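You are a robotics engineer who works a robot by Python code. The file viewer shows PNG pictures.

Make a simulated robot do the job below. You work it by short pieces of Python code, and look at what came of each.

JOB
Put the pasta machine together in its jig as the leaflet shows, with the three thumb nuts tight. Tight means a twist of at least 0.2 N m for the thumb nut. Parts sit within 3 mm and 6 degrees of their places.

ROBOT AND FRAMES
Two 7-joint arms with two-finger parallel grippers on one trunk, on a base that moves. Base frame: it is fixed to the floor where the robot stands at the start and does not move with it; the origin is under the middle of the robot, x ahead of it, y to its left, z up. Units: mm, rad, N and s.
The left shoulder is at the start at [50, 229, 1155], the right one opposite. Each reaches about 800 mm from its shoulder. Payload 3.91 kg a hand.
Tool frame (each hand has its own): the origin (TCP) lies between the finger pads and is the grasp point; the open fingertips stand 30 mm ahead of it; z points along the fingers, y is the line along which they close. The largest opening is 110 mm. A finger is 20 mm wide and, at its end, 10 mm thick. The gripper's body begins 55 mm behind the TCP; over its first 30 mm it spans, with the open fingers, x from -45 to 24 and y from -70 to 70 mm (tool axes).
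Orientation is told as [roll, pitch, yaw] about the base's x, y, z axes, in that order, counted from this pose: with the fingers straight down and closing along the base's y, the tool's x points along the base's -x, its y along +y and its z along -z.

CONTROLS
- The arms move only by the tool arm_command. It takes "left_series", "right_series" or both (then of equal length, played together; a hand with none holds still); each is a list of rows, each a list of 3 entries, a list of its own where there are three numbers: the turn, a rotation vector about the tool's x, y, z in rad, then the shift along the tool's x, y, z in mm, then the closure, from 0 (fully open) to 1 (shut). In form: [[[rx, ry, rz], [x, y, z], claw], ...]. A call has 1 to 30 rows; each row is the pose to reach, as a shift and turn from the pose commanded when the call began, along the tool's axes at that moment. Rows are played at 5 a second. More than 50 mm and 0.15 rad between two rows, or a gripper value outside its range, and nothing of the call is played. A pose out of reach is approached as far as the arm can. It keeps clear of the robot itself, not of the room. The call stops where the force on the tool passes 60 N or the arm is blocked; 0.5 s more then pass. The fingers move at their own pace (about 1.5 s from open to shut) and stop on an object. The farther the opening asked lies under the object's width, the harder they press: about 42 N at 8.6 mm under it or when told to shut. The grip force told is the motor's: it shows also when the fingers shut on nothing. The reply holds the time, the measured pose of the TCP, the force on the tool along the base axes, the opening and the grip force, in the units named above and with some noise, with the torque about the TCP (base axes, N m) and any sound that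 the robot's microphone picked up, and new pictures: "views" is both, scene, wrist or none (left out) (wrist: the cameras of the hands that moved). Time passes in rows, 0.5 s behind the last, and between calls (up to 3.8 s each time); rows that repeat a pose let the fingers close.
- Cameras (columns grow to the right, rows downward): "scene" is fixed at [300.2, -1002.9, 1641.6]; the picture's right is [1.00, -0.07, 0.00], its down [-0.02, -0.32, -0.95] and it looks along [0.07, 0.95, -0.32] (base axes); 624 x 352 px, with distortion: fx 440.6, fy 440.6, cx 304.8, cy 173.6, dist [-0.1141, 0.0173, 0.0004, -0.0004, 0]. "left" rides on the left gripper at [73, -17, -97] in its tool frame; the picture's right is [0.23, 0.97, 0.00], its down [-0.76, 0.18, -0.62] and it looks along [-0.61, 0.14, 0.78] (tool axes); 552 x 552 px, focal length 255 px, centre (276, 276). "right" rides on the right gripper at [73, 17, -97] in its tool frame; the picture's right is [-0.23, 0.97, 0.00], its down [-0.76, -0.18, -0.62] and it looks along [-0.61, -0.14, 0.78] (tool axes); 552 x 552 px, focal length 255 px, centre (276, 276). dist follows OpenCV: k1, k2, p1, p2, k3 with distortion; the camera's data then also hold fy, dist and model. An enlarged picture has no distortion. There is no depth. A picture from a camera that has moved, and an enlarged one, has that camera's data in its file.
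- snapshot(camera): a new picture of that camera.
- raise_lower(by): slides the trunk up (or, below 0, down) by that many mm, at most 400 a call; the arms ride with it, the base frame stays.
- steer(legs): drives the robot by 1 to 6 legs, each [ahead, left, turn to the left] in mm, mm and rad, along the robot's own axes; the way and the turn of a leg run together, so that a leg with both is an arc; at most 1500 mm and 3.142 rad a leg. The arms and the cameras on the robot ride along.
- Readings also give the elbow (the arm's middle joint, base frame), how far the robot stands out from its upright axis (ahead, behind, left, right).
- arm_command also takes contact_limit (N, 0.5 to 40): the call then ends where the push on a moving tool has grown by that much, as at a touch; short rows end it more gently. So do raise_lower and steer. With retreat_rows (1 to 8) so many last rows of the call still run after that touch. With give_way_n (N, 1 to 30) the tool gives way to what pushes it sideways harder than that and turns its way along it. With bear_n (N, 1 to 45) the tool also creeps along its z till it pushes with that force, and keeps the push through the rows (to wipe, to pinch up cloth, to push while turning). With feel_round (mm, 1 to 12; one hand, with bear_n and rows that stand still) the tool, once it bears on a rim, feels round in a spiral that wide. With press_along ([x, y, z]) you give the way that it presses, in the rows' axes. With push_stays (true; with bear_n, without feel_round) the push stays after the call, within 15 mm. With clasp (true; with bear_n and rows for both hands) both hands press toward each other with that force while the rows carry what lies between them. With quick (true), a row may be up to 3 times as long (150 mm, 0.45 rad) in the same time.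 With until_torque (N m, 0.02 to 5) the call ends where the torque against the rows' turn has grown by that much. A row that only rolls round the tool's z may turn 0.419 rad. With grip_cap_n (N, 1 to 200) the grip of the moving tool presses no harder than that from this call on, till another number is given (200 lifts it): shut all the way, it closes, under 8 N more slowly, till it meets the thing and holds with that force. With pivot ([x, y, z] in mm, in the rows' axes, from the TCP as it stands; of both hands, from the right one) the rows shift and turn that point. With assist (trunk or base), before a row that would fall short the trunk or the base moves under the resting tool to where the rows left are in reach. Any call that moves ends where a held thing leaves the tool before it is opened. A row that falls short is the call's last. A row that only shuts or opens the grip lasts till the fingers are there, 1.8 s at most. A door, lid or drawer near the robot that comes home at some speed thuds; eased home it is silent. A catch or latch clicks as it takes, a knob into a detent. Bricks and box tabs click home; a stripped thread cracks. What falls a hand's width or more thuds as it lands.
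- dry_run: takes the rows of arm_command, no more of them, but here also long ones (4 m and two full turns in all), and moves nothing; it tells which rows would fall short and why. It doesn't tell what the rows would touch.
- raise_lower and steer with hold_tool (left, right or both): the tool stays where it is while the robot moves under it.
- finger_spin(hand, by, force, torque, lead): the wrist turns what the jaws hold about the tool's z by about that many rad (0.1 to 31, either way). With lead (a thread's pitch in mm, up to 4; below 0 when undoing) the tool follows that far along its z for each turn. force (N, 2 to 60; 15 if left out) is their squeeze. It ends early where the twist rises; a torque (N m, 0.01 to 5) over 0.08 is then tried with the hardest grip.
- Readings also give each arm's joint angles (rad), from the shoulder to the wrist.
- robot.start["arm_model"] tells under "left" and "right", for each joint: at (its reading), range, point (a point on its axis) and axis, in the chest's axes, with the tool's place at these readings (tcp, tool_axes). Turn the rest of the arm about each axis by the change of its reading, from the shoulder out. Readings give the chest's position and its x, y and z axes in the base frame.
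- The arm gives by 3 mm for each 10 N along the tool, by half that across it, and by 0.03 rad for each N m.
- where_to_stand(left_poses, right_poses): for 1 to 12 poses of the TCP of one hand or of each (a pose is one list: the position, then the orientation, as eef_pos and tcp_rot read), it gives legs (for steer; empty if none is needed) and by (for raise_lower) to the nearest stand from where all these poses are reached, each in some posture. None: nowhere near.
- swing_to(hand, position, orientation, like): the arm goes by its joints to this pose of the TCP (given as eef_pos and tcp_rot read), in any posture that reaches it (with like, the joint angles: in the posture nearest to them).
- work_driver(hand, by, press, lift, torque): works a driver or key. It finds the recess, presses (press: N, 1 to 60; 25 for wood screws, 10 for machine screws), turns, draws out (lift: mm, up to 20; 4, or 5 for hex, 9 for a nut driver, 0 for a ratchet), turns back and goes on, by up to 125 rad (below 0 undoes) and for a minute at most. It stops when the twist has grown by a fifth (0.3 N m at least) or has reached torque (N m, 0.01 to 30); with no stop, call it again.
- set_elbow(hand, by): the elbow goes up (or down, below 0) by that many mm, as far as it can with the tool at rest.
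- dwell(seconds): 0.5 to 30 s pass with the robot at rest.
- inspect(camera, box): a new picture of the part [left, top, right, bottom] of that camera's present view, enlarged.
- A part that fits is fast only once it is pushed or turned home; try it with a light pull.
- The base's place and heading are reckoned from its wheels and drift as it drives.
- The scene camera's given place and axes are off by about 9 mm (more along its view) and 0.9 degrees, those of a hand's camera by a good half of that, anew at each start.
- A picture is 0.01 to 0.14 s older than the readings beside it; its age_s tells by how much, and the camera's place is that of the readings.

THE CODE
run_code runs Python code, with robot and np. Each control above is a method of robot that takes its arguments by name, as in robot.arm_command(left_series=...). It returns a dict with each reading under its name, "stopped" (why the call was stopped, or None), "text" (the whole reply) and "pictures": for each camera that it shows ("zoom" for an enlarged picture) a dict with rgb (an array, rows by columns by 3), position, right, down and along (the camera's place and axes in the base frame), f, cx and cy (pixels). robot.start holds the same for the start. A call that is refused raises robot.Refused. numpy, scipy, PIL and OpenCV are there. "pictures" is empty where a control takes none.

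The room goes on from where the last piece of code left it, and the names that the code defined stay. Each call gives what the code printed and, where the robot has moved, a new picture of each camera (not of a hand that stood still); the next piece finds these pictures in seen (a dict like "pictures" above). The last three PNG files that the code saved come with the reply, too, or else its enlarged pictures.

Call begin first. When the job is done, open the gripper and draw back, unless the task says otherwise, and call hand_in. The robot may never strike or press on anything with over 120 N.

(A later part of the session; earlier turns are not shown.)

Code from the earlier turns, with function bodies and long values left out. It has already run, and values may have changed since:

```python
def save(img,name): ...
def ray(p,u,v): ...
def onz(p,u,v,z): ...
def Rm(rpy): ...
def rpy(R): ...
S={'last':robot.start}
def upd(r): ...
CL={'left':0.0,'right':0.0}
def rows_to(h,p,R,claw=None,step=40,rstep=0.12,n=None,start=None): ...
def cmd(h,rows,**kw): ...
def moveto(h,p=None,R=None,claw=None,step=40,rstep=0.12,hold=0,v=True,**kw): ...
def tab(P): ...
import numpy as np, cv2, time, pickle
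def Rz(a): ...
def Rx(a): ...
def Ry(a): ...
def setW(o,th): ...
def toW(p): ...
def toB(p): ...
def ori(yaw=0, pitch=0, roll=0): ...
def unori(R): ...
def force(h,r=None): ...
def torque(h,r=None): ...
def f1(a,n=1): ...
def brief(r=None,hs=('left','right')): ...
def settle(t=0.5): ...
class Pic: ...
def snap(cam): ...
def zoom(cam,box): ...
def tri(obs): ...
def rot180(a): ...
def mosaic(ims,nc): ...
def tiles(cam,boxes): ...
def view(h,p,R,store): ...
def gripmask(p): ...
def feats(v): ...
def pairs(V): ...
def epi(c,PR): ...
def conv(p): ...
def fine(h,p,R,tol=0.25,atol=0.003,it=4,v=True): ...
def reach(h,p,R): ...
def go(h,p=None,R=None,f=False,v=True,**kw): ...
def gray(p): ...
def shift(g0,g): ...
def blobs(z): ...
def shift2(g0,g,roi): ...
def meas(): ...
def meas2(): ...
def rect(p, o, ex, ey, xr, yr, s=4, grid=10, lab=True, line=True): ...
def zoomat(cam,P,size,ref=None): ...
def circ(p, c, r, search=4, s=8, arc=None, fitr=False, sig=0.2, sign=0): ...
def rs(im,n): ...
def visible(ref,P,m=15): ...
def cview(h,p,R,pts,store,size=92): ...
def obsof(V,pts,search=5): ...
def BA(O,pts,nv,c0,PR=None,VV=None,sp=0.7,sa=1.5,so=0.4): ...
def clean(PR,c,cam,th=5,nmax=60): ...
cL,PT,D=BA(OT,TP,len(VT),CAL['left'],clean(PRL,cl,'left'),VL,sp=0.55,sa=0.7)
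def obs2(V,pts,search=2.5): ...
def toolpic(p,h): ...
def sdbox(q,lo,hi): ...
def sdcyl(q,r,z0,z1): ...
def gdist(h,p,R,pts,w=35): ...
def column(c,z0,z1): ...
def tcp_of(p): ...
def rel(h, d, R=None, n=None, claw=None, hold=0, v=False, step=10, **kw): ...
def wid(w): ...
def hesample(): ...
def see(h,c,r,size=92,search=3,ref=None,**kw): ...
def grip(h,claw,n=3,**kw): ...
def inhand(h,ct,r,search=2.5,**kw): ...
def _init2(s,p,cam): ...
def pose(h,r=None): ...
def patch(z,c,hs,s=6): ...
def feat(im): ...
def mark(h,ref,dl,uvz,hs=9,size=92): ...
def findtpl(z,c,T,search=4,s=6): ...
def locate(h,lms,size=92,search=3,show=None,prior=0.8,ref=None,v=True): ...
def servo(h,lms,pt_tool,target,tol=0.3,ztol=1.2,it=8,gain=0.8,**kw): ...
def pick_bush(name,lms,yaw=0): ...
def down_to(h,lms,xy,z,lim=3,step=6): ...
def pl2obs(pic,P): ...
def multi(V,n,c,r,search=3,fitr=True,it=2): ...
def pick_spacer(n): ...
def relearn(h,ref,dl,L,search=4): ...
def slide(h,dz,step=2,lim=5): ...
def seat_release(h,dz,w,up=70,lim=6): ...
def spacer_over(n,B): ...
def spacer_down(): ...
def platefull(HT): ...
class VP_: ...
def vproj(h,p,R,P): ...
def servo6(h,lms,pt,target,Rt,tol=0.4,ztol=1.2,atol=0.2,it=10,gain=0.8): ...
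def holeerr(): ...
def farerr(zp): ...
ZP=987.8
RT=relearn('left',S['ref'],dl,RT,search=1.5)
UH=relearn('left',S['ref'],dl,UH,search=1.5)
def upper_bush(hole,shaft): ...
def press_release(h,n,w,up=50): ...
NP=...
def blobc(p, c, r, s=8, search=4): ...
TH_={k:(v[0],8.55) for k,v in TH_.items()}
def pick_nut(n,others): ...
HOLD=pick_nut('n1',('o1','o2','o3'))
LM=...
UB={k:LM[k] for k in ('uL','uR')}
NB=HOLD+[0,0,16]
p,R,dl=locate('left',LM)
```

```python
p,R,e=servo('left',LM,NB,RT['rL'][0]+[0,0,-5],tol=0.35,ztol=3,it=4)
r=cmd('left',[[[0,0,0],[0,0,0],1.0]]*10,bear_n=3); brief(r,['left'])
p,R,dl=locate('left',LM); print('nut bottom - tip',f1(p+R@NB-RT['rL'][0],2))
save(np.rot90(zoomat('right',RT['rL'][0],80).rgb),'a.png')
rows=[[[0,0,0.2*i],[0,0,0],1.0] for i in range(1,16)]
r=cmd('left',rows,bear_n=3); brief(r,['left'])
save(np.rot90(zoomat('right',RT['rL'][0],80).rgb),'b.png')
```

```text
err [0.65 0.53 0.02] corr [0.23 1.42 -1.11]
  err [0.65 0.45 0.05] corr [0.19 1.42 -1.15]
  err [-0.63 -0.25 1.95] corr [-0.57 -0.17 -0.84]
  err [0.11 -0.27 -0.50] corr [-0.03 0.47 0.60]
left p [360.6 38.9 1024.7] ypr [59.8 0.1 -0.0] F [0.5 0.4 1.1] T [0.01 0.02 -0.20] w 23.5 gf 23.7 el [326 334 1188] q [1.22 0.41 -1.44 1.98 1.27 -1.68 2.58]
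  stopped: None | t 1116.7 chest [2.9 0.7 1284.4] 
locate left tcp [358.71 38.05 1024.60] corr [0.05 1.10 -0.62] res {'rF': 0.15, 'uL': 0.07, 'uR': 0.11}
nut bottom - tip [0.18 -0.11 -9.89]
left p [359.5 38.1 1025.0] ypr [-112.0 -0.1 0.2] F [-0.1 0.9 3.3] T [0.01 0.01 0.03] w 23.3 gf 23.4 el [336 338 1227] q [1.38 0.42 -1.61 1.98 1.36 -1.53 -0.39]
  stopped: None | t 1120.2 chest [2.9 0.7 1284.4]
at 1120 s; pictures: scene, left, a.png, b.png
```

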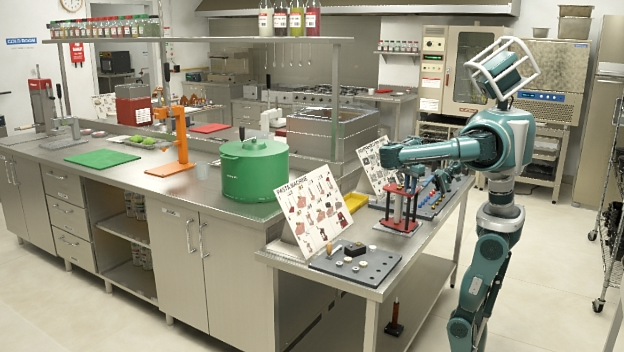

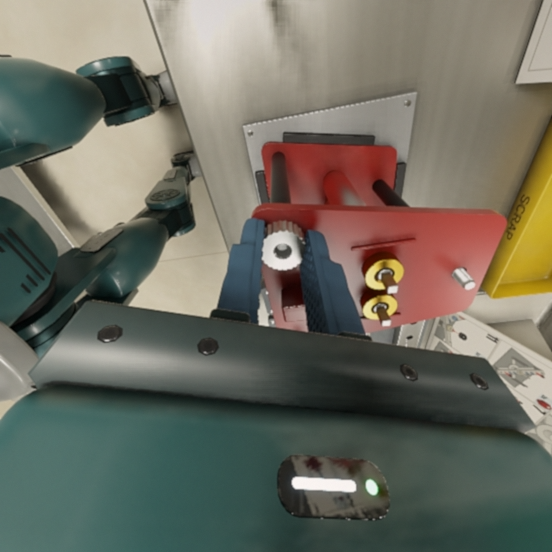

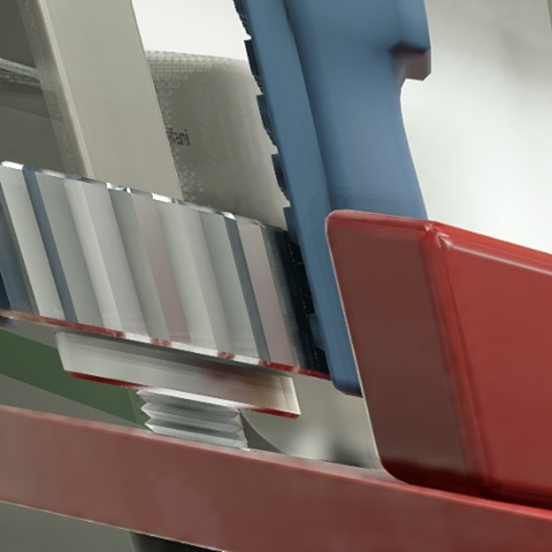

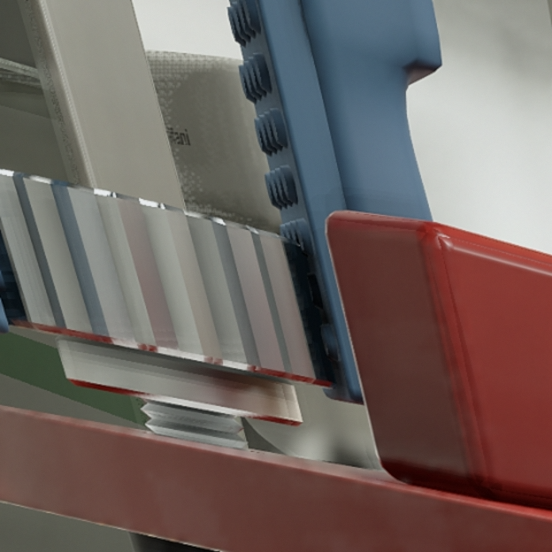

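```python
r=upd(robot.finger_spin(hand='left',by=25,force=15,torque=0.35,lead=1.25)); print(r['text'])
save(np.rot90(zoomat('right',RT['rL'][0],80).rgb),'b.png')
```

```text
clock: 1181.3
left_eef_pos: [914.3, 678.2, 1026.4]
left_tcp_rot: [-0.004, -0.001, -1.78]
left_contact_force: [-0.7, 1.1, 0.3]
left_mean force: [-0.28, -0.08, 0.11]
left_torque: [0.01, 0.01, -0.04]
left_grip_width: 37.5
left_gripper_force: 0.1
left_joint angles: [1.278, 0.422, -1.497, 1.99, 1.304, -1.635, -2.681]
left_elbow: [745.5, 429.2, 1201.8]
right_eef_pos: [1081.4, 836.3, 941.4]
right_tcp_rot: [1.049, -0.005, 2.017]
right_contact_force: [0.5, 0.7, 0.6]
right_mean force: [0.0, 0.17, -0.09]
right_torque: [-0.02, -0.02, -0.04]
right_grip_width: 109.7
right_gripper_force: 0.1
right_joint angles: [-0.052, 1.243, -0.712, 2.082, -1.091, 0.319, -2.936]
right_elbow: [1499.4, 918.8, 1173.4]
trunk travel left (down, up): [-504.0, -1.0]
robot x, y, heading: [1214.7, 481.0, 2.452]
stands out: [429.0, 295.0, 393.0, 589.0]
chest position: [1212.6, 482.4, 1286.0]
chest axes: [[-0.7708, 0.637, 0.0], [-0.637, -0.7708, 0.0], [0.0, 0.0, 1.0]]
fingers rolled: 17.977
strokes: 7
at 1181 s; pictures: scene, right, left, b.png
```

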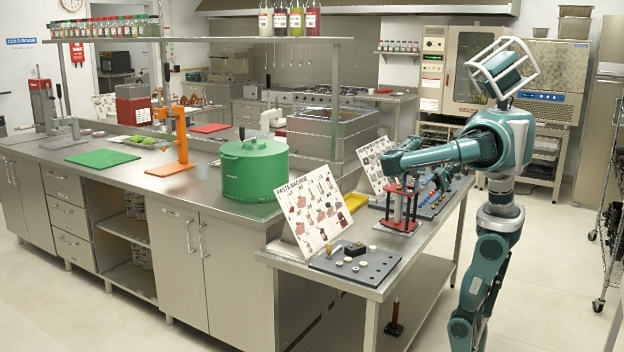

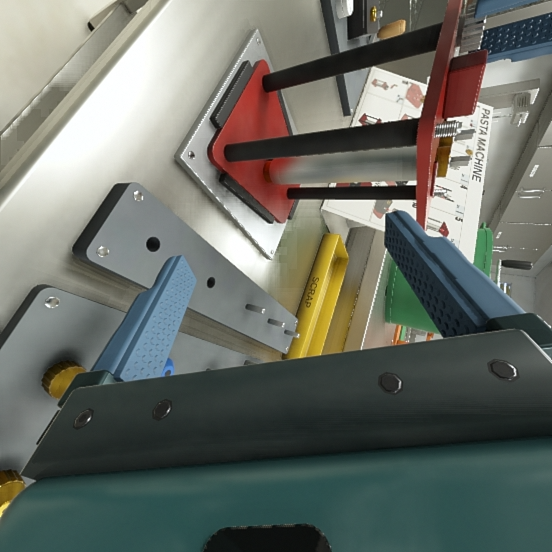

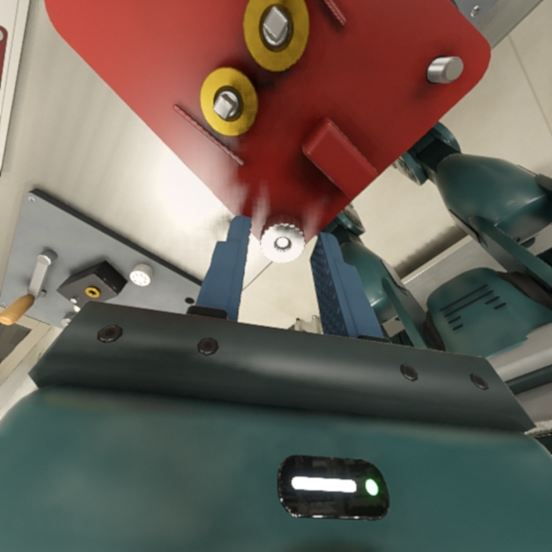

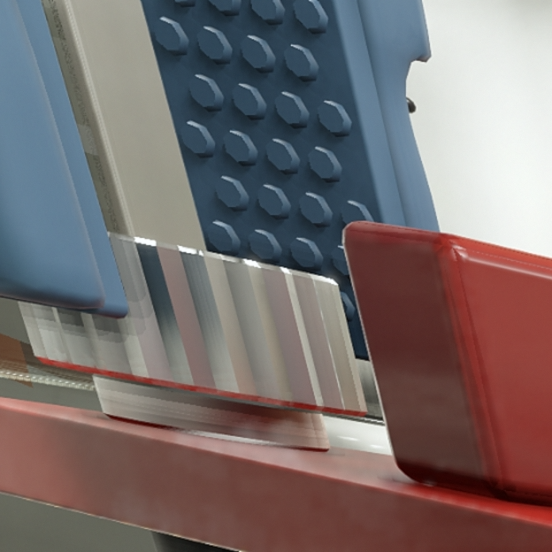

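```python
print({k:v for k,v in r.items() if not(k.startswith('left_') or k.startswith('right_') or k in('text','pictures'))})
CL['left']=wid(38)
def roll(h,a,claw=None,step=0.3,**kw):
    n=int(np.ceil(abs(a)/step)); c=CL[h] if claw is None else claw
    return cmd(h,[[[0,0,a*i/n],[0,0,0],c] for i in range(1,n+1)],**kw)
roll('left',-2.65); settle(.5); brief(None,['left'])
NT=ZP+16
p,R,e=servo('left',LM,np.array([0,0,17.]),np.r_[RT['rL'][0][:2],NT],tol=0.5,ztol=1,it=6)
def tighten(h,T=0.33,a=1.2,step=0.04):
    grip(h,1.0,n=6,grip_cap_n=200); settle(1); t0=np.mean([torque(h,settle(.5))[2] for _ in range(4)]); y0=unori(pose(h)[1])[0]
    r=roll(h,a,step=step,until_torque=T); brief(r,[h])
    t1=np.mean([torque(h,settle(.5))[2] for _ in range(6)]); print('turned deg',round(y0-unori(pose(h)[1])[0],1),'twist before',round(t0,3),'now',round(t1,3))
    return r,t1
r,t=tighten('left')
```

```text
{'stopped': None, 'clock': 1181.3, 'trunk travel left (down, up)': [-504.0, -1.0], 'robot x, y, heading': [1214.7, 481.0, 2.452], 'stands out': [429.0, 295.0, 393.0, 589.0], 'chest position': [1212.6, 482.4, 1286.0], 'chest axes': [[-0.7708, 0.637, 0.0], [-0.637, -0.7708, 0.0], [0.0, 0.0, 1.0]], 'fingers rolled': 17.977, 'strokes': 7}
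left p [359.8 38.7 1025.9] ypr [-90.5 0.1 0.2] F [-0.2 -0.3 0.0] T [0.03 -0.03 0.01] w 37.5 gf 0.1 el [319 332 1169] q [1.15 0.41 -1.36 1.99 1.23 -1.75 -0.07]
  stopped: None | t 1184.1 chest [1.7 -0.0 1283.8] 
  err [-0.27 -0.18 -5.32] corr [-0.59 -1.52 -0.66]
  err [0.21 -0.95 0.42] corr [0.32 -0.43 0.50]
  err [-2.15 3.41 0.21] corr [1.71 -2.38 -1.96]
  err [1.53 -2.18 0.12] corr [1.13 -1.47 -0.46]
  err [-1.12 1.17 0.75] corr [2.24 -3.35 -1.90]
  err [0.67 -1.08 0.30] corr [0.99 -1.11 -1.03]
  err [-1.40 1.53 0.87] corr [1.34 -3.02 -1.61]
left p [359.5 39.1 1021.9] ypr [-90.5 0.1 0.2] F [2.1 -0.2 0.1] T [-0.03 -0.01 0.00] w 23.8 gf 41.9 el [318 335 1166] q [1.14 0.41 -1.37 1.99 1.21 -1.74 -0.07]
  stopped: None | t 1194.2 chest [2.0 -0.0 1283.8] 
left p [360.3 40.3 1021.3] ypr [-123.8 -0.4 0.1] F [0.6 -0.8 0.2] T [0.03 0.04 -0.12] w 23.2 gf 41.8 el [321 336 1181] q [1.19 0.42 -1.42 1.99 1.24 -1.70 -0.64]
  stopped: stopped in row 17 (left hand): the torque grew by the amount asked; the commanded pose is now the measured one | t 1201.7 chest [1.7 -0.0 1283.9] {'stopped in row 17 (left hand)': 'the torque grew by the amount asked; the commanded pose is now the measured one'}
turned deg 32.9 twist before -0.03 now -0.045
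at 1205 s; pictures: scene, left, 2711_zoom.png, 2712_zoom.png, 2713_zoom.png
```

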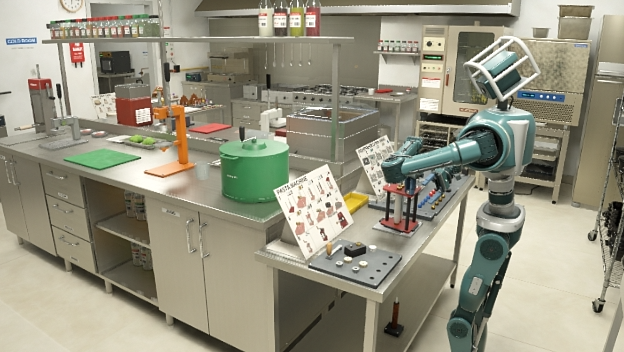

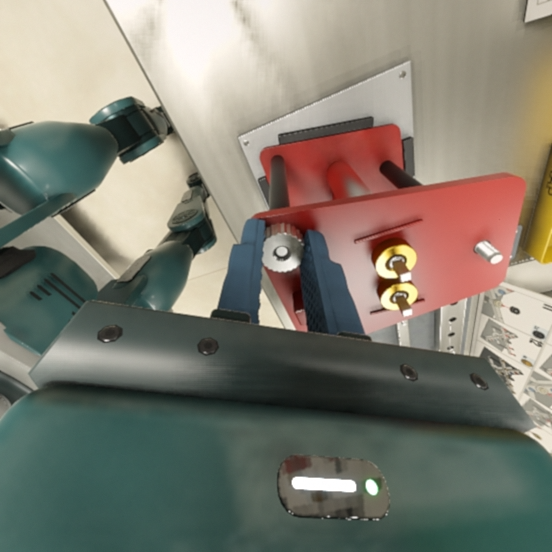

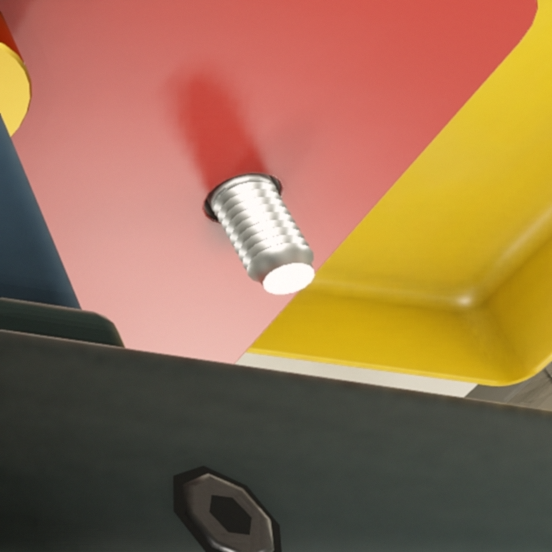

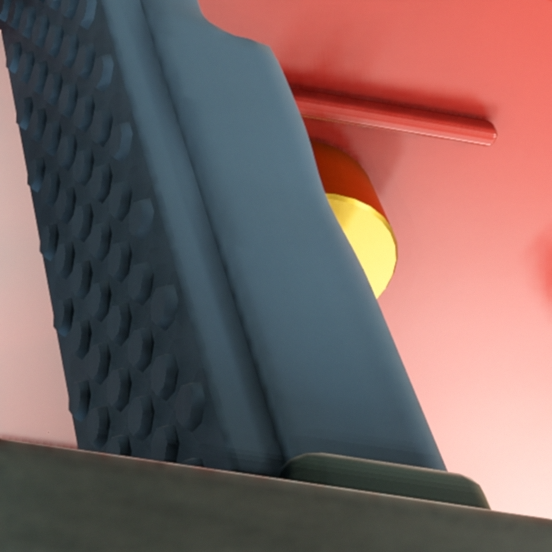

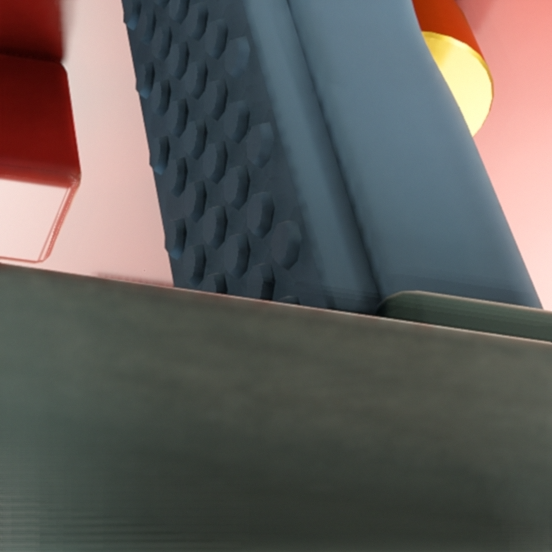

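```python
def twist(h,n=4): return float(np.mean([torque(h,settle(.5))[2] for _ in range(n)]))
def creep(h,T=0.33,da=0.008,nmax=25):
    out=[]
    for k in range(nmax):
        roll(h,da); t=twist(h); out.append((round(unori(pose(h)[1])[0],1),round(t,2)))
        if t>=T: break
    print('yaw, twist:',[(float(a),b) for a,b in out]); return t
creep('left')
```

```text
yaw, twist: [(-123.8, 0.1), (-124.2, 0.12), (-124.7, 0.12), (-125.4, 0.13), (-125.8, 0.11), (-126.2, 0.09), (-126.3, 0.1), (-126.9, 0.13), (-127.4, 0.11), (-127.9, 0.12), (-128.3, 0.12), (-128.8, 0.09), (-129.3, 0.13), (-129.8, 0.13), (-130.0, 0.11), (-130.5, 0.12), (-131.1, 0.12), (-131.5, 0.09), (-132.0, 0.13), (-132.5, 0.12), (-132.9, 0.17), (-133.4, 0.13), (-133.8, 0.15), (-134.4, 0.12), (-134.6, 0.14)]
at 1266 s; pictures: scene, left
```

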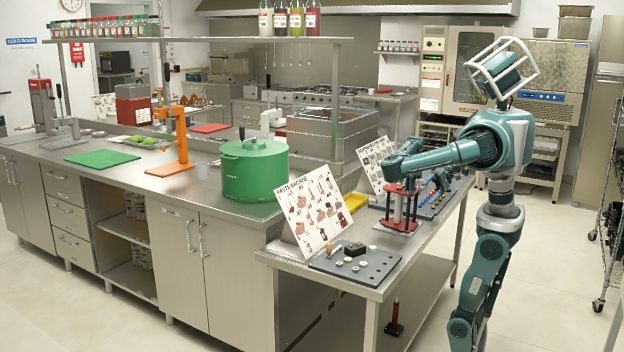

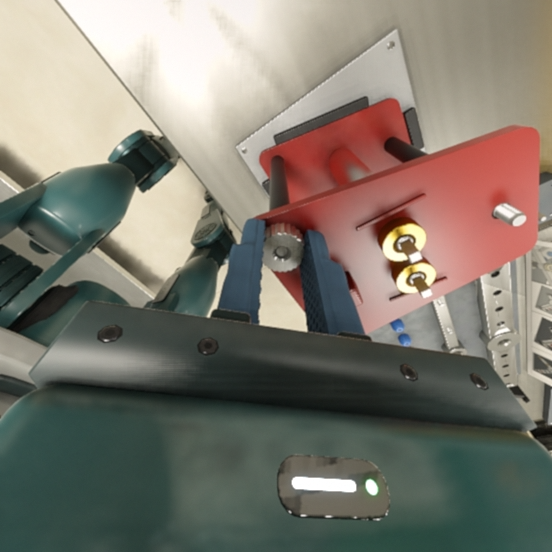

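```python
ims=[zoom('left',[237,200,329,292]).rgb]
for k in range(5):
    roll('left',0.12,step=0.02); t=twist('left'); print(round(unori(pose('left')[1])[0],1),round(t,3),S['last']['left_grip_width'],f1(force('left')))
    if k in (0,) or t>0.33: ims.append(zoom('left',[237,200,329,292]).rgb)
    if t>0.33: break
ims.append(zoom('left',[237,200,329,292]).rgb)
save(np.hstack(ims[:3]),'a.png')
```

```text
-141.9 0.153 23.2 [3.1 -0.5 -3.9]
-148.5 0.147 23.2 [3.5 -1.3 -3.9]
-155.3 0.188 23.2 [3.4 -1.1 -6.0]
-162.2 0.175 23.2 [3.6 -1.2 -6.0]
-169.2 0.178 23.3 [3.4 -0.2 -3.8]
at 1283 s; pictures: scene, left, a.png
```

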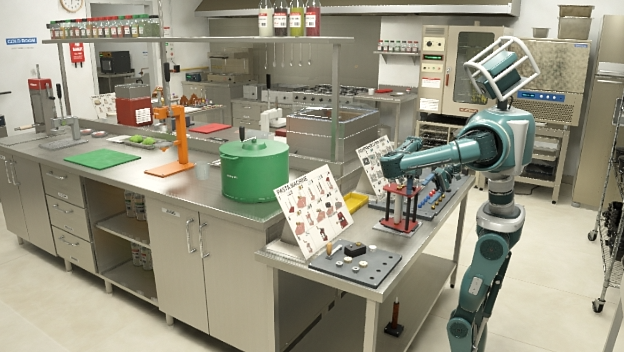

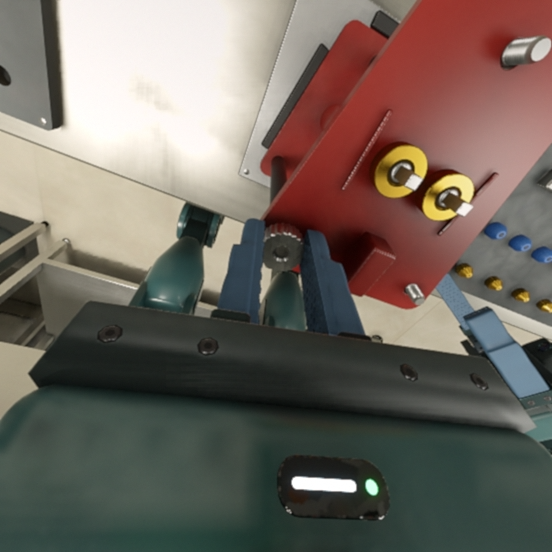

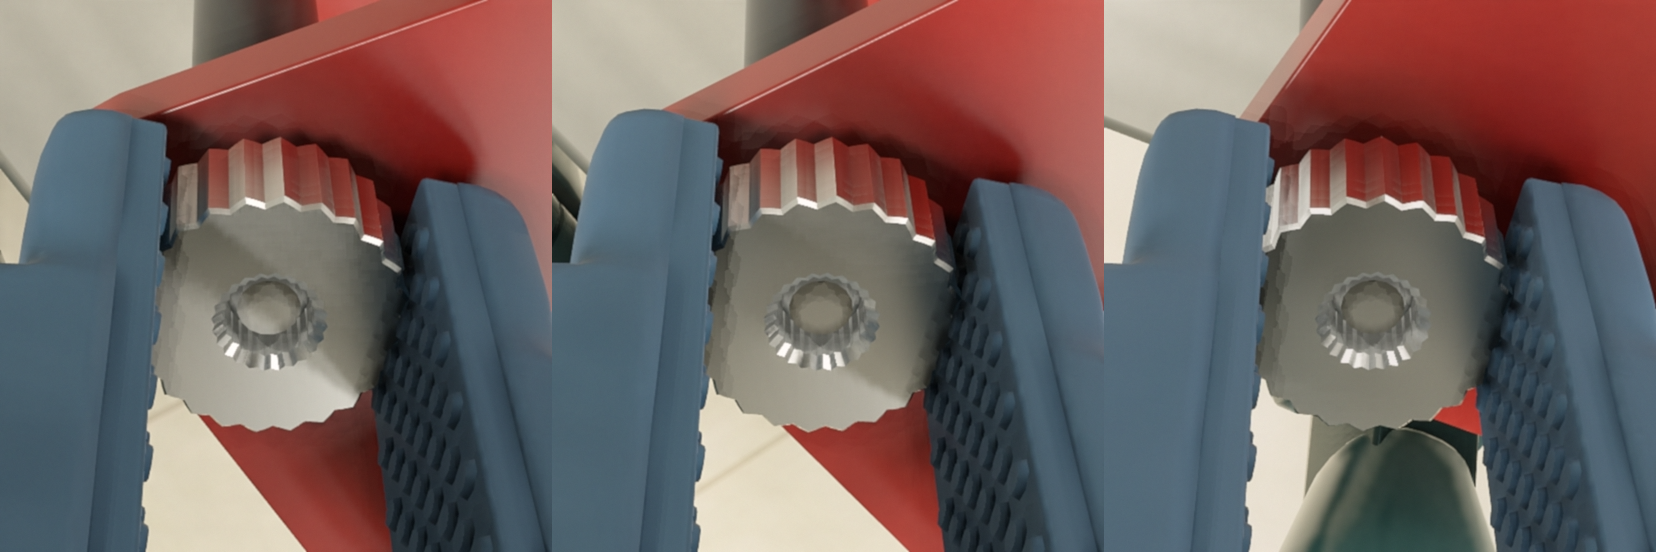

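```python
def wind(h,T=0.32,da=0.12,nmax=14):
    for k in range(nmax):
        if S['last'][h+'_joint angles'][6]<-2.8: print('wrist at its end'); break
        r=roll(h,da,step=0.02); t=twist(h); print(round(unori(pose(h)[1])[0],1),round(t,3),S['last'][h+'_grip_width'],f1(force(h)),r['stopped'] or '')
        if t>T: break
    return t
t=wind('left')
save(np.hstack([ims[-1],zoom('left',[237,200,329,292]).rgb]),'a.png')
save(np.rot90(zoomat('right',RT['rL'][0]-[0,0,8],80).rgb),'b.png')
```

```text
-176.0 0.18 23.3 [4.9 -3.8 -6.3] 
176.9 0.21 23.3 [4.6 -3.2 -6.4] 
170.2 0.22 23.4 [4.2 -3.1 -6.6] 
163.9 0.505 23.9 [2.6 -1.1 -3.7]
at 1297 s; pictures: scene, left, a.png, b.png
```

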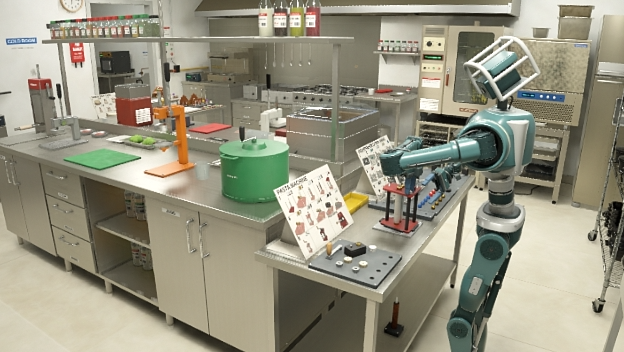

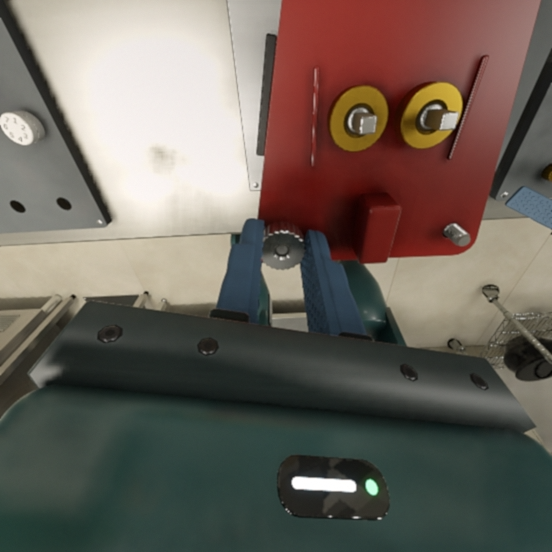

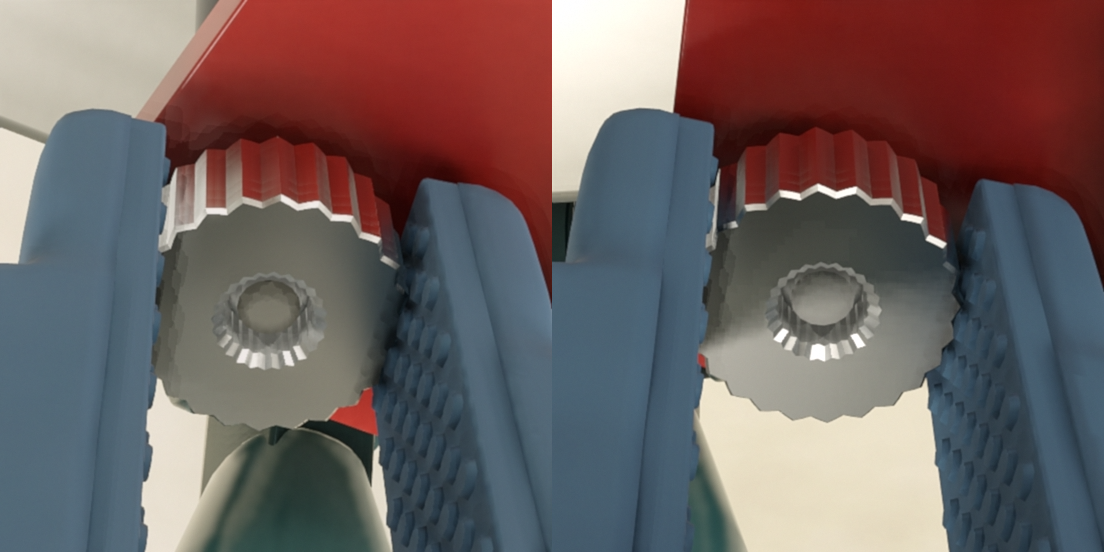

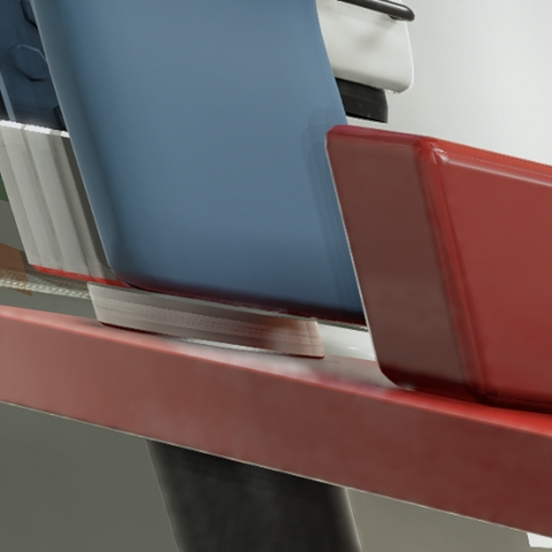

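```python
grip('left',wid(38),n=5)
r=rel('left',[0,0,60],step=5,contact_limit=5,v=True)
roll('left',-2.9,step=0.3); brief(None,['left'])
go('left',[380,330,1080],ori(0,0),step=30)
HOLD=pick_nut('n2',('o2','o3','o4'))
go('left',[380,400,1085],ori(0,0),step=30)
go('left',[476,-9,1075],ori(45,0),step=30); settle(1)
p,R,dl=locate('left',{'rF':RT['rF']},show='b.png')
```

```text
left p [361.7 38.6 1022.4] ypr [164.0 -0.7 -0.2] F [0.2 0.1 -0.0] T [0.01 0.01 -0.01] w 37.8 gf 0.1 el [330 337 1206] q [1.29 0.42 -1.52 1.99 1.30 -1.61 -1.87]
  stopped: None | t 1299.2 chest [2.2 0.4 1284.6] 
left p [359.9 39.9 1082.8] ypr [163.0 -0.7 -0.2] F [0.2 -0.5 -0.3] T [-0.01 0.02 -0.03] w 37.8 gf 0.0 el [339 338 1236] q [1.39 0.42 -1.42 2.02 1.44 -1.71 -1.86]
  stopped: None | t 1302.9 chest [2.2 0.4 1284.6] 
left p [359.9 41.2 1082.2] ypr [-30.5 0.1 0.5] F [0.2 -0.4 0.4] T [0.01 -0.01 0.05] w 37.8 gf 0.0 el [340 337 1234] q [1.38 0.42 -1.42 2.02 1.44 -1.72 1.04]
  stopped: None | t 1305.3 chest [1.5 1.0 1285.9] 
left p [382.8 328.6 1079.3] ypr [-0.3 0.1 -0.2] F [-0.4 -0.1 1.0] T [0.01 -0.03 0.01] w 37.8 gf 0.1 el [151 523 1261] q [1.28 1.30 -1.30 2.08 1.50 -1.60 0.76]
  stopped: None | t 1307.9 chest [1.9 1.4 1283.9] 
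left p [391.9 478.2 902.7] ypr [0.0 0.3 0.1] F [0.2 -0.7 0.2] T [0.02 -0.05 0.00] w 41.9 gf 0.0 el [126 528 1232] q [0.94 1.34 -1.44 1.57 1.42 -1.09 0.26]
  stopped: None | t 1310.4 chest [1.7 1.5 1283.9] 
locate left tcp [390.06 478.54 902.51] corr [0.53 -0.50 0.43] res {'o2': 0.04, 'o3': 0.03, 'o4': 0.05}
   n2 [393.09 481.02 831.80] moved [0.60 0.36 0.00]
locate left tcp [390.07 478.54 902.53] corr [0.54 -0.50 0.45] res {'n2': 0.02, 'o2': 0.04, 'o3': 0.03, 'o4': 0.05}
  err [0.19 -0.02 -6.03] ang [-0.10 0.27 -0.07] corr [-0.43 0.18 0.06]
  err [0.09 -0.21 -0.35] ang [0.32 -0.09 0.01] corr [0.07 0.55 -0.44]
left p [393.8 482.4 848.2] ypr [0.1 -0.1 -0.2] F [-0.3 -0.0 0.0] T [-0.01 -0.01 0.05] w 25.0 gf 21.8 el [148 517 1216] q [0.94 1.24 -1.56 1.42 1.45 -0.96 0.22]
  stopped: None | t 1317.0 chest [1.9 0.7 1282.1] 
locate left tcp [393.07 481.37 849.20] corr [0.01 0.53 -0.51] res {'o2': 0.09, 'o3': 0.07, 'o4': 0.02}
top centre in tool [0.08 -0.46 17.40]
left p [394.1 482.5 861.5] ypr [0.1 -0.1 -0.2] F [-0.4 0.0 -0.5] T [-0.02 -0.01 0.00] w 25.0 gf 22.3 el [143 517 1218] q [0.95 1.27 -1.54 1.45 1.45 -0.99 0.22]
  stopped: None | t 1319.2 chest [1.8 0.7 1282.1] 
in hand [0.14 -0.52 17.40] 0.68
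left p [380.1 398.8 1084.9] ypr [0.1 -0.3 0.3] F [0.2 0.1 -0.7] T [-0.00 -0.03 -0.01] w 25.0 gf 21.8 el [108 535 1273] q [1.27 1.44 -1.28 1.98 1.53 -1.59 0.54]
  stopped: None | t 1322.8 chest [1.8 -1.1 1284.9] 
left p [472.4 -7.1 1081.1] ypr [44.7 0.2 -0.2] F [0.6 -0.1 -0.2] T [-0.01 -0.03 -0.01] w 25.0 gf 21.9 el [359 270 1234] q [1.40 0.19 -1.38 1.46 1.38 -1.71 2.02]
  stopped: None | t 1326.1 chest [0.1 0.1 1283.2] 
locate left tcp [471.61 -6.38 1080.51] corr [-0.39 -0.25 -0.17] res {'rF': 0.02}
at 1327 s; pictures: scene, left, marks.png, a.png, b.png
```

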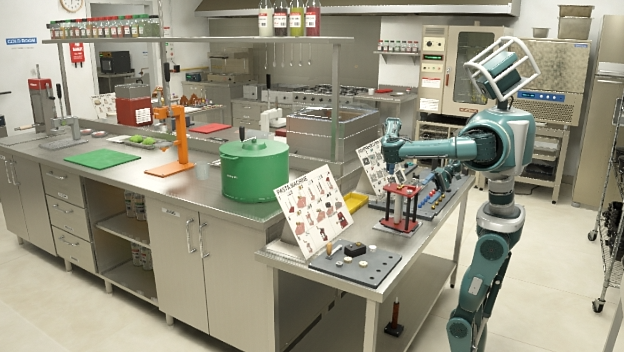

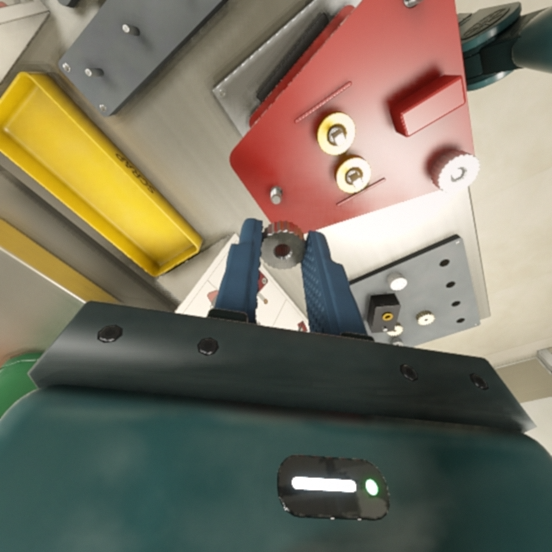

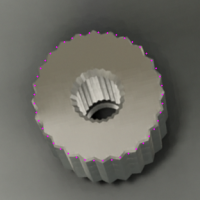

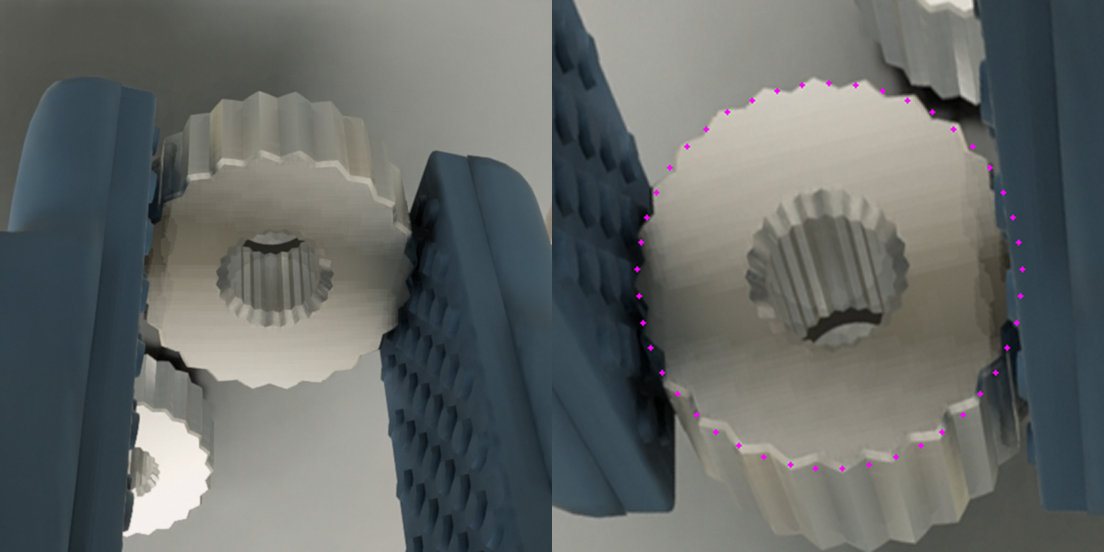

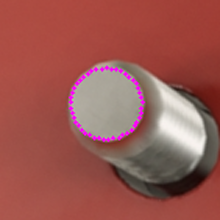

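```python
LM=relearn('left',S['ref'],dl,{'uL':UB['uL'],'uR':UB['uR'],'nL':(np.r_[RT['rL'][0][:2],ZP+16],12.55,dict(sig=0.45))},search=2)
def start_nut(n,LM,yaw):
    NB=HOLD+[0,0,16]; c=RT[n][0]
    p,R,e,ea=servo6('left',LM,NB,c+[0,0,3],ori(yaw,0),tol=1.0,ztol=1.5,atol=0.35,it=4)
    p,R,e=servo('left',LM,NB,c+[0,0,2],tol=0.6,ztol=1.5,it=6)
    r=slide('left',8,0.7,3)
    p,R,dl=locate('left',LM); print('nut bottom - tip',f1(p+R@NB-c,2))
    if r['stopped']: raise RuntimeError('stopped early')
    p,R,e=servo('left',LM,NB,c+[0,0,-5],tol=0.45,ztol=3,it=4)
    r=cmd('left',[[[0,0,0],[0,0,0],1.0]]*12,bear_n=3); brief(r,['left'])
    p,R,dl=locate('left',LM); print('nut bottom - tip',f1(p+R@NB-c,2))
    save(np.rot90(zoomat('right',c-[0,0,5],80).rgb),'a.png')
    rows=[[[0,0,0.2*i],[0,0,0],1.0] for i in range(1,23)]
    r=cmd('left',rows,bear_n=3); brief(r,['left'])
    save(np.rot90(zoomat('right',c-[0,0,5],80).rgb),'b.png')
start_nut('rF',LM,45)
```

```text
uL [419.36 3.94 997.80] moved [0.40 0.44 0.00]
   uR [418.94 -26.02 997.80] moved [-0.04 0.44 0.00]
   nL [360.10 38.61 1003.80] moved [0.96 0.60 0.00]
  err [1.01 -4.50 -43.33] ang [0.13 0.33 0.42] corr [-0.36 -0.30 -0.10]
  err [-1.39 1.13 2.23] ang [0.13 0.17 -0.01] corr [-0.18 0.46 0.45]
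  err [-0.44 -0.58 0.90] ang [0.16 0.22 -0.04] corr [-0.38 1.23 0.69]
  err [-0.44 -0.58 -0.10] corr [-0.38 1.23 0.69]
  err [0.40 -0.04 0.07] corr [1.44 1.30 -0.08]
left p [474.9 -12.5 1029.2] ypr [45.1 0.1 -0.2] F [0.0 0.3 -0.4] T [0.01 -0.01 -0.02] w 25.0 gf 22.3 el [352 264 1206] q [1.31 0.18 -1.44 1.43 1.31 -1.62 2.01]
  stopped: None | t 1336.7 chest [2.0 0.6 1285.5] 
locate left tcp [472.92 -10.66 1029.17] corr [0.52 1.76 1.27] res {'uL': 0.13, 'uR': 0.07, 'nL': 0.19}
nut bottom - tip [0.20 0.23 -5.08]
  err [-0.20 -0.23 0.08] corr [0.52 1.76 1.27]
left p [472.8 -10.6 1024.7] ypr [45.1 0.1 -0.3] F [1.5 0.6 1.6] T [0.02 0.03 -0.01] w 25.0 gf 21.7 el [350 266 1210] q [1.31 0.18 -1.44 1.42 1.30 -1.61 2.01]
  stopped: None | t 1339.3 chest [2.0 0.7 1285.5] 
locate left tcp [472.90 -11.11 1024.91] corr [-0.28 1.65 -0.65] res {'uL': 0.23, 'uR': 0.31, 'nL': 0.54}
nut bottom - tip [0.30 -0.10 -9.34]
left p [473.9 -11.5 1024.6] ypr [153.0 -0.2 0.1] F [0.6 -0.1 3.4] T [0.06 -0.01 0.02] w 25.0 gf 22.0 el [357 267 1231] q [1.40 0.18 -1.57 1.42 1.41 -1.51 -2.37]
  stopped: None | t 1344.2 chest [1.8 0.7 1285.5]
at 1344 s; pictures: scene, left, marks.png, a.png, b.png
```

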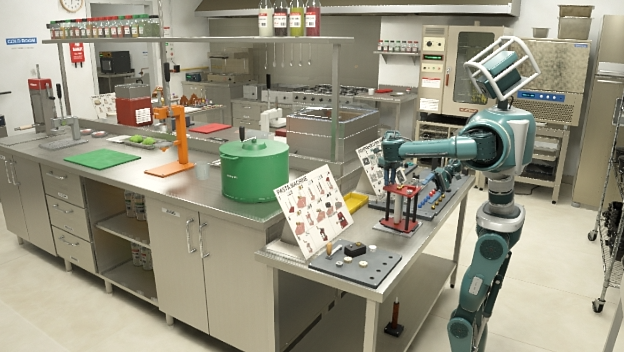

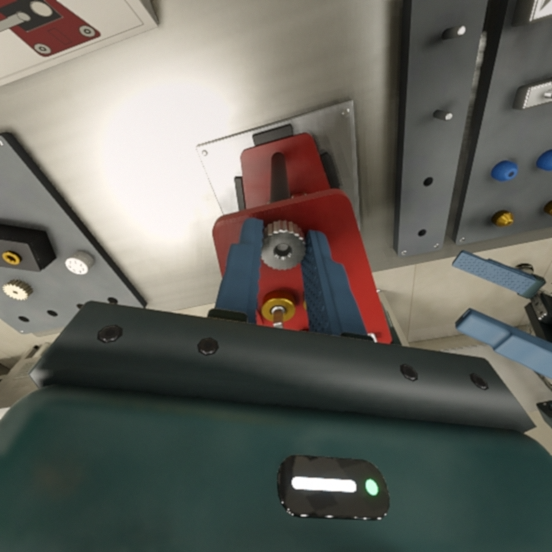

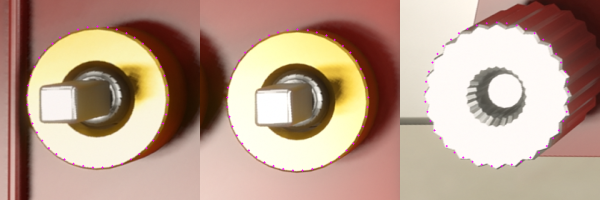

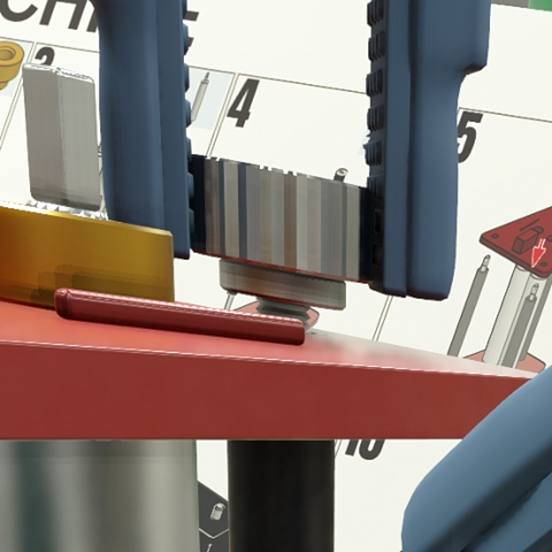

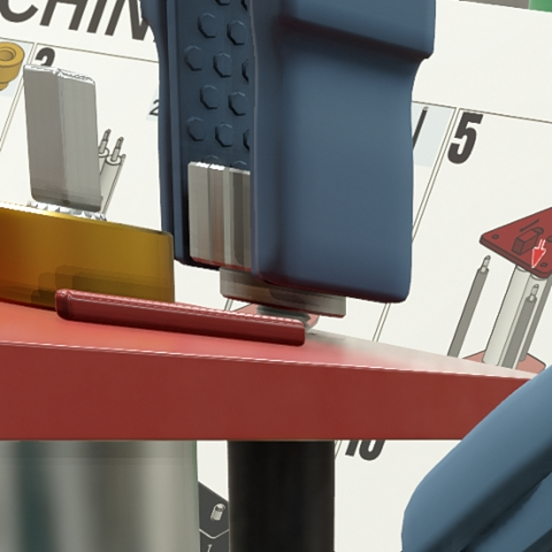

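```python
def stroke(h,a=4.4,T=0.3,lead=1.25,step=0.15,cap=30):
    grip_=cmd(h,[[[0,0,0],[0,0,0],wid(36)]]*4)
    back=2.1-S['last'][h+'_joint angles'][6]
    roll(h,-back,step=0.35); settle(.5)
    cmd(h,[[[0,0,0],[0,0,0],1.0]]*6,grip_cap_n=cap); settle(.5)
    n=int(np.ceil(a/step)); y0=S['last'][h+'_joint angles'][6]
    r=cmd(h,[[[0,0,a*i/n],[0,0,lead*a*i/n/2/np.pi],1.0] for i in range(1,n+1)],until_torque=T)
    print('stroke',round(y0-r[h+'_joint angles'][6],2),'p',f1(pose(h)[0]),'F',f1(force(h)),'T',f1(torque(h),2),'w',r[h+'_grip_width'],(r['stopped'] or '')[:70])
    return r
for k in range(5):
    r=stroke('left')
    if r['stopped']: break
save(np.rot90(zoomat('right',RT['rF'][0]-[0,0,5],80).rgb),'b.png')
```

```text
stroke 4.34 p [474.4 -10.8 1022.1] F [-0.8 0.0 0.6] T [-0.02 -0.01 0.01] w 23.5 
stroke 4.35 p [475.5 -11.8 1021.5] F [2.4 -2.7 0.5] T [0.10 -0.06 0.01] w 25.0 
stroke 4.34 p [474.1 -10.5 1020.2] F [-2.9 -0.3 -0.4] T [-0.02 -0.04 0.01] w 23.4 
stroke 3.28 p [473.4 -13.1 1018.7] F [1.1 -0.6 0.1] T [-0.01 0.02 -0.20] w 23.1 stopped in row 24 (left hand): the torque grew by the amount asked; th
at 1399 s; pictures: scene, left, b.png
```

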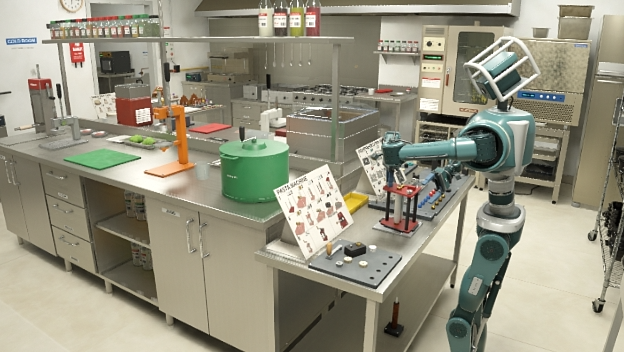

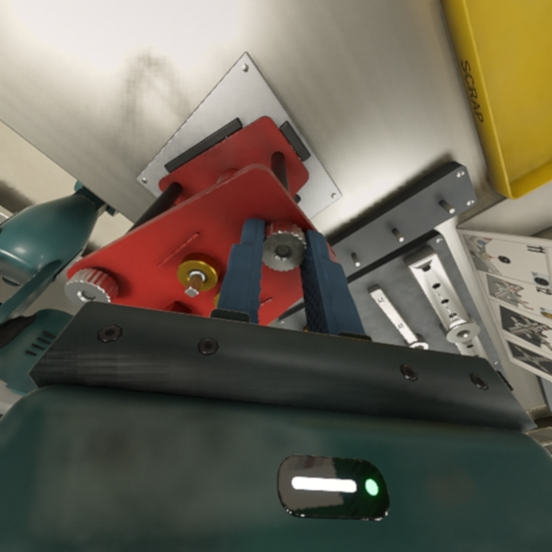

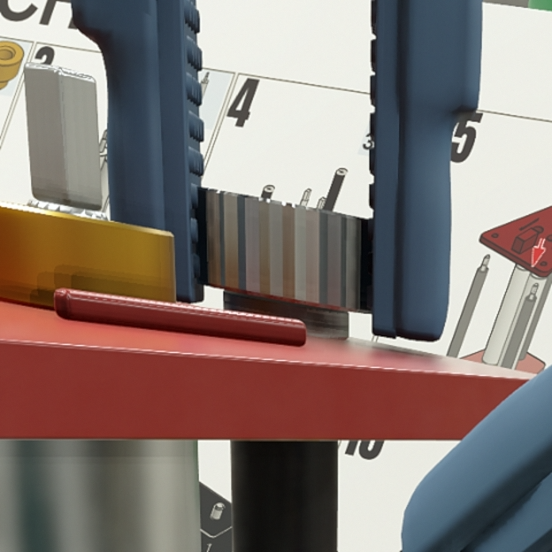

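```python
def final_tighten(h,c):
    cmd(h,[[[0,0,0],[0,0,0],wid(37)]]*4)
    rel(h,[0,0,2.0],n=2)
    roll(h,-(0.6-S['last'][h+'_joint angles'][6]),step=0.35); settle(.5)
    for k in range(4):
        p,R=pose(h); m=see(h,np.r_[c[:2],ZP+16],12.55,sig=0.45); d=m['d']+[0,0,17.3]; print('  nut - tcp',f1(d,2))
        if np.hypot(*d[:2])<0.7 and abs(d[2])<1.3: break
        rel(h,d*0.8,n=3,hold=1); settle(.5)
    grip(h,1.0,n=6,grip_cap_n=200); settle(.5)
    a=zoom(h,[237,200,329,292]).rgb
    t=wind(h,T=0.34,da=0.07,nmax=45)
    save(np.hstack([a,zoom(h,[237,200,329,292]).rgb]),'a.png'); return t
final_tighten('left',RT['rF'][0])
```

```text
nut - tcp [1.00 -0.11 -1.56]
  nut - tcp [0.11 -0.60 -0.39]
left p [473.2 -11.5 1021.5] ypr [-36.6 0.4 -0.1] F [0.2 0.2 -0.1] T [0.04 0.03 0.01] w 24.6 gf 41.6 el [349 265 1201] q [1.29 0.18 -1.42 1.42 1.28 -1.62 0.58]
  stopped: None | t 1406.8 chest [2.3 -0.2 1283.1] 
-40.1 0.06 24.2 [-2.1 -1.1 -0.3] 
-44.3 -0.037 23.7 [1.4 -2.2 0.4] 
-48.5 0.003 23.5 [0.3 0.3 2.3] 
-52.1 0.132 23.0 [-0.0 0.1 -0.2] 
-56.1 0.128 23.0 [-1.4 2.5 0.1] 
-60.3 0.115 23.0 [-0.4 0.3 0.1] 
-64.1 0.128 23.0 [-0.3 0.5 0.2] 
-68.6 0.125 23.0 [-2.0 2.6 2.2] 
-72.4 0.15 23.0 [-0.5 3.5 0.7] 
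-76.4 0.142 23.0 [2.1 2.0 -0.2] 
-80.2 0.13 23.0 [-0.2 0.2 -0.0] 
-84.3 0.11 23.0 [-0.6 0.2 -0.5] 
-88.2 0.163 23.0 [-0.7 -0.1 -0.2] 
-92.2 0.195 23.0 [2.6 1.6 0.2] 
-96.4 0.158 23.0 [-0.6 -0.4 -0.1] 
-100.3 0.195 23.0 [-0.6 -0.1 -0.5] 
-104.3 0.2 23.0 [-1.9 2.3 -0.2] 
-108.2 0.213 23.1 [-2.4 2.4 0.2] 
-112.3 0.195 23.1 [-0.6 -0.3 -0.2] 
-116.3 0.188 23.1 [-0.4 0.3 0.5] 
-120.2 0.205 23.1 [-0.9 -0.2 0.2] 
-124.3 0.222 23.1 [1.9 1.3 -0.0] 
-127.7 0.638 23.4 [-1.9 2.8 0.1]
at 1479 s; pictures: scene, left, a.png
```

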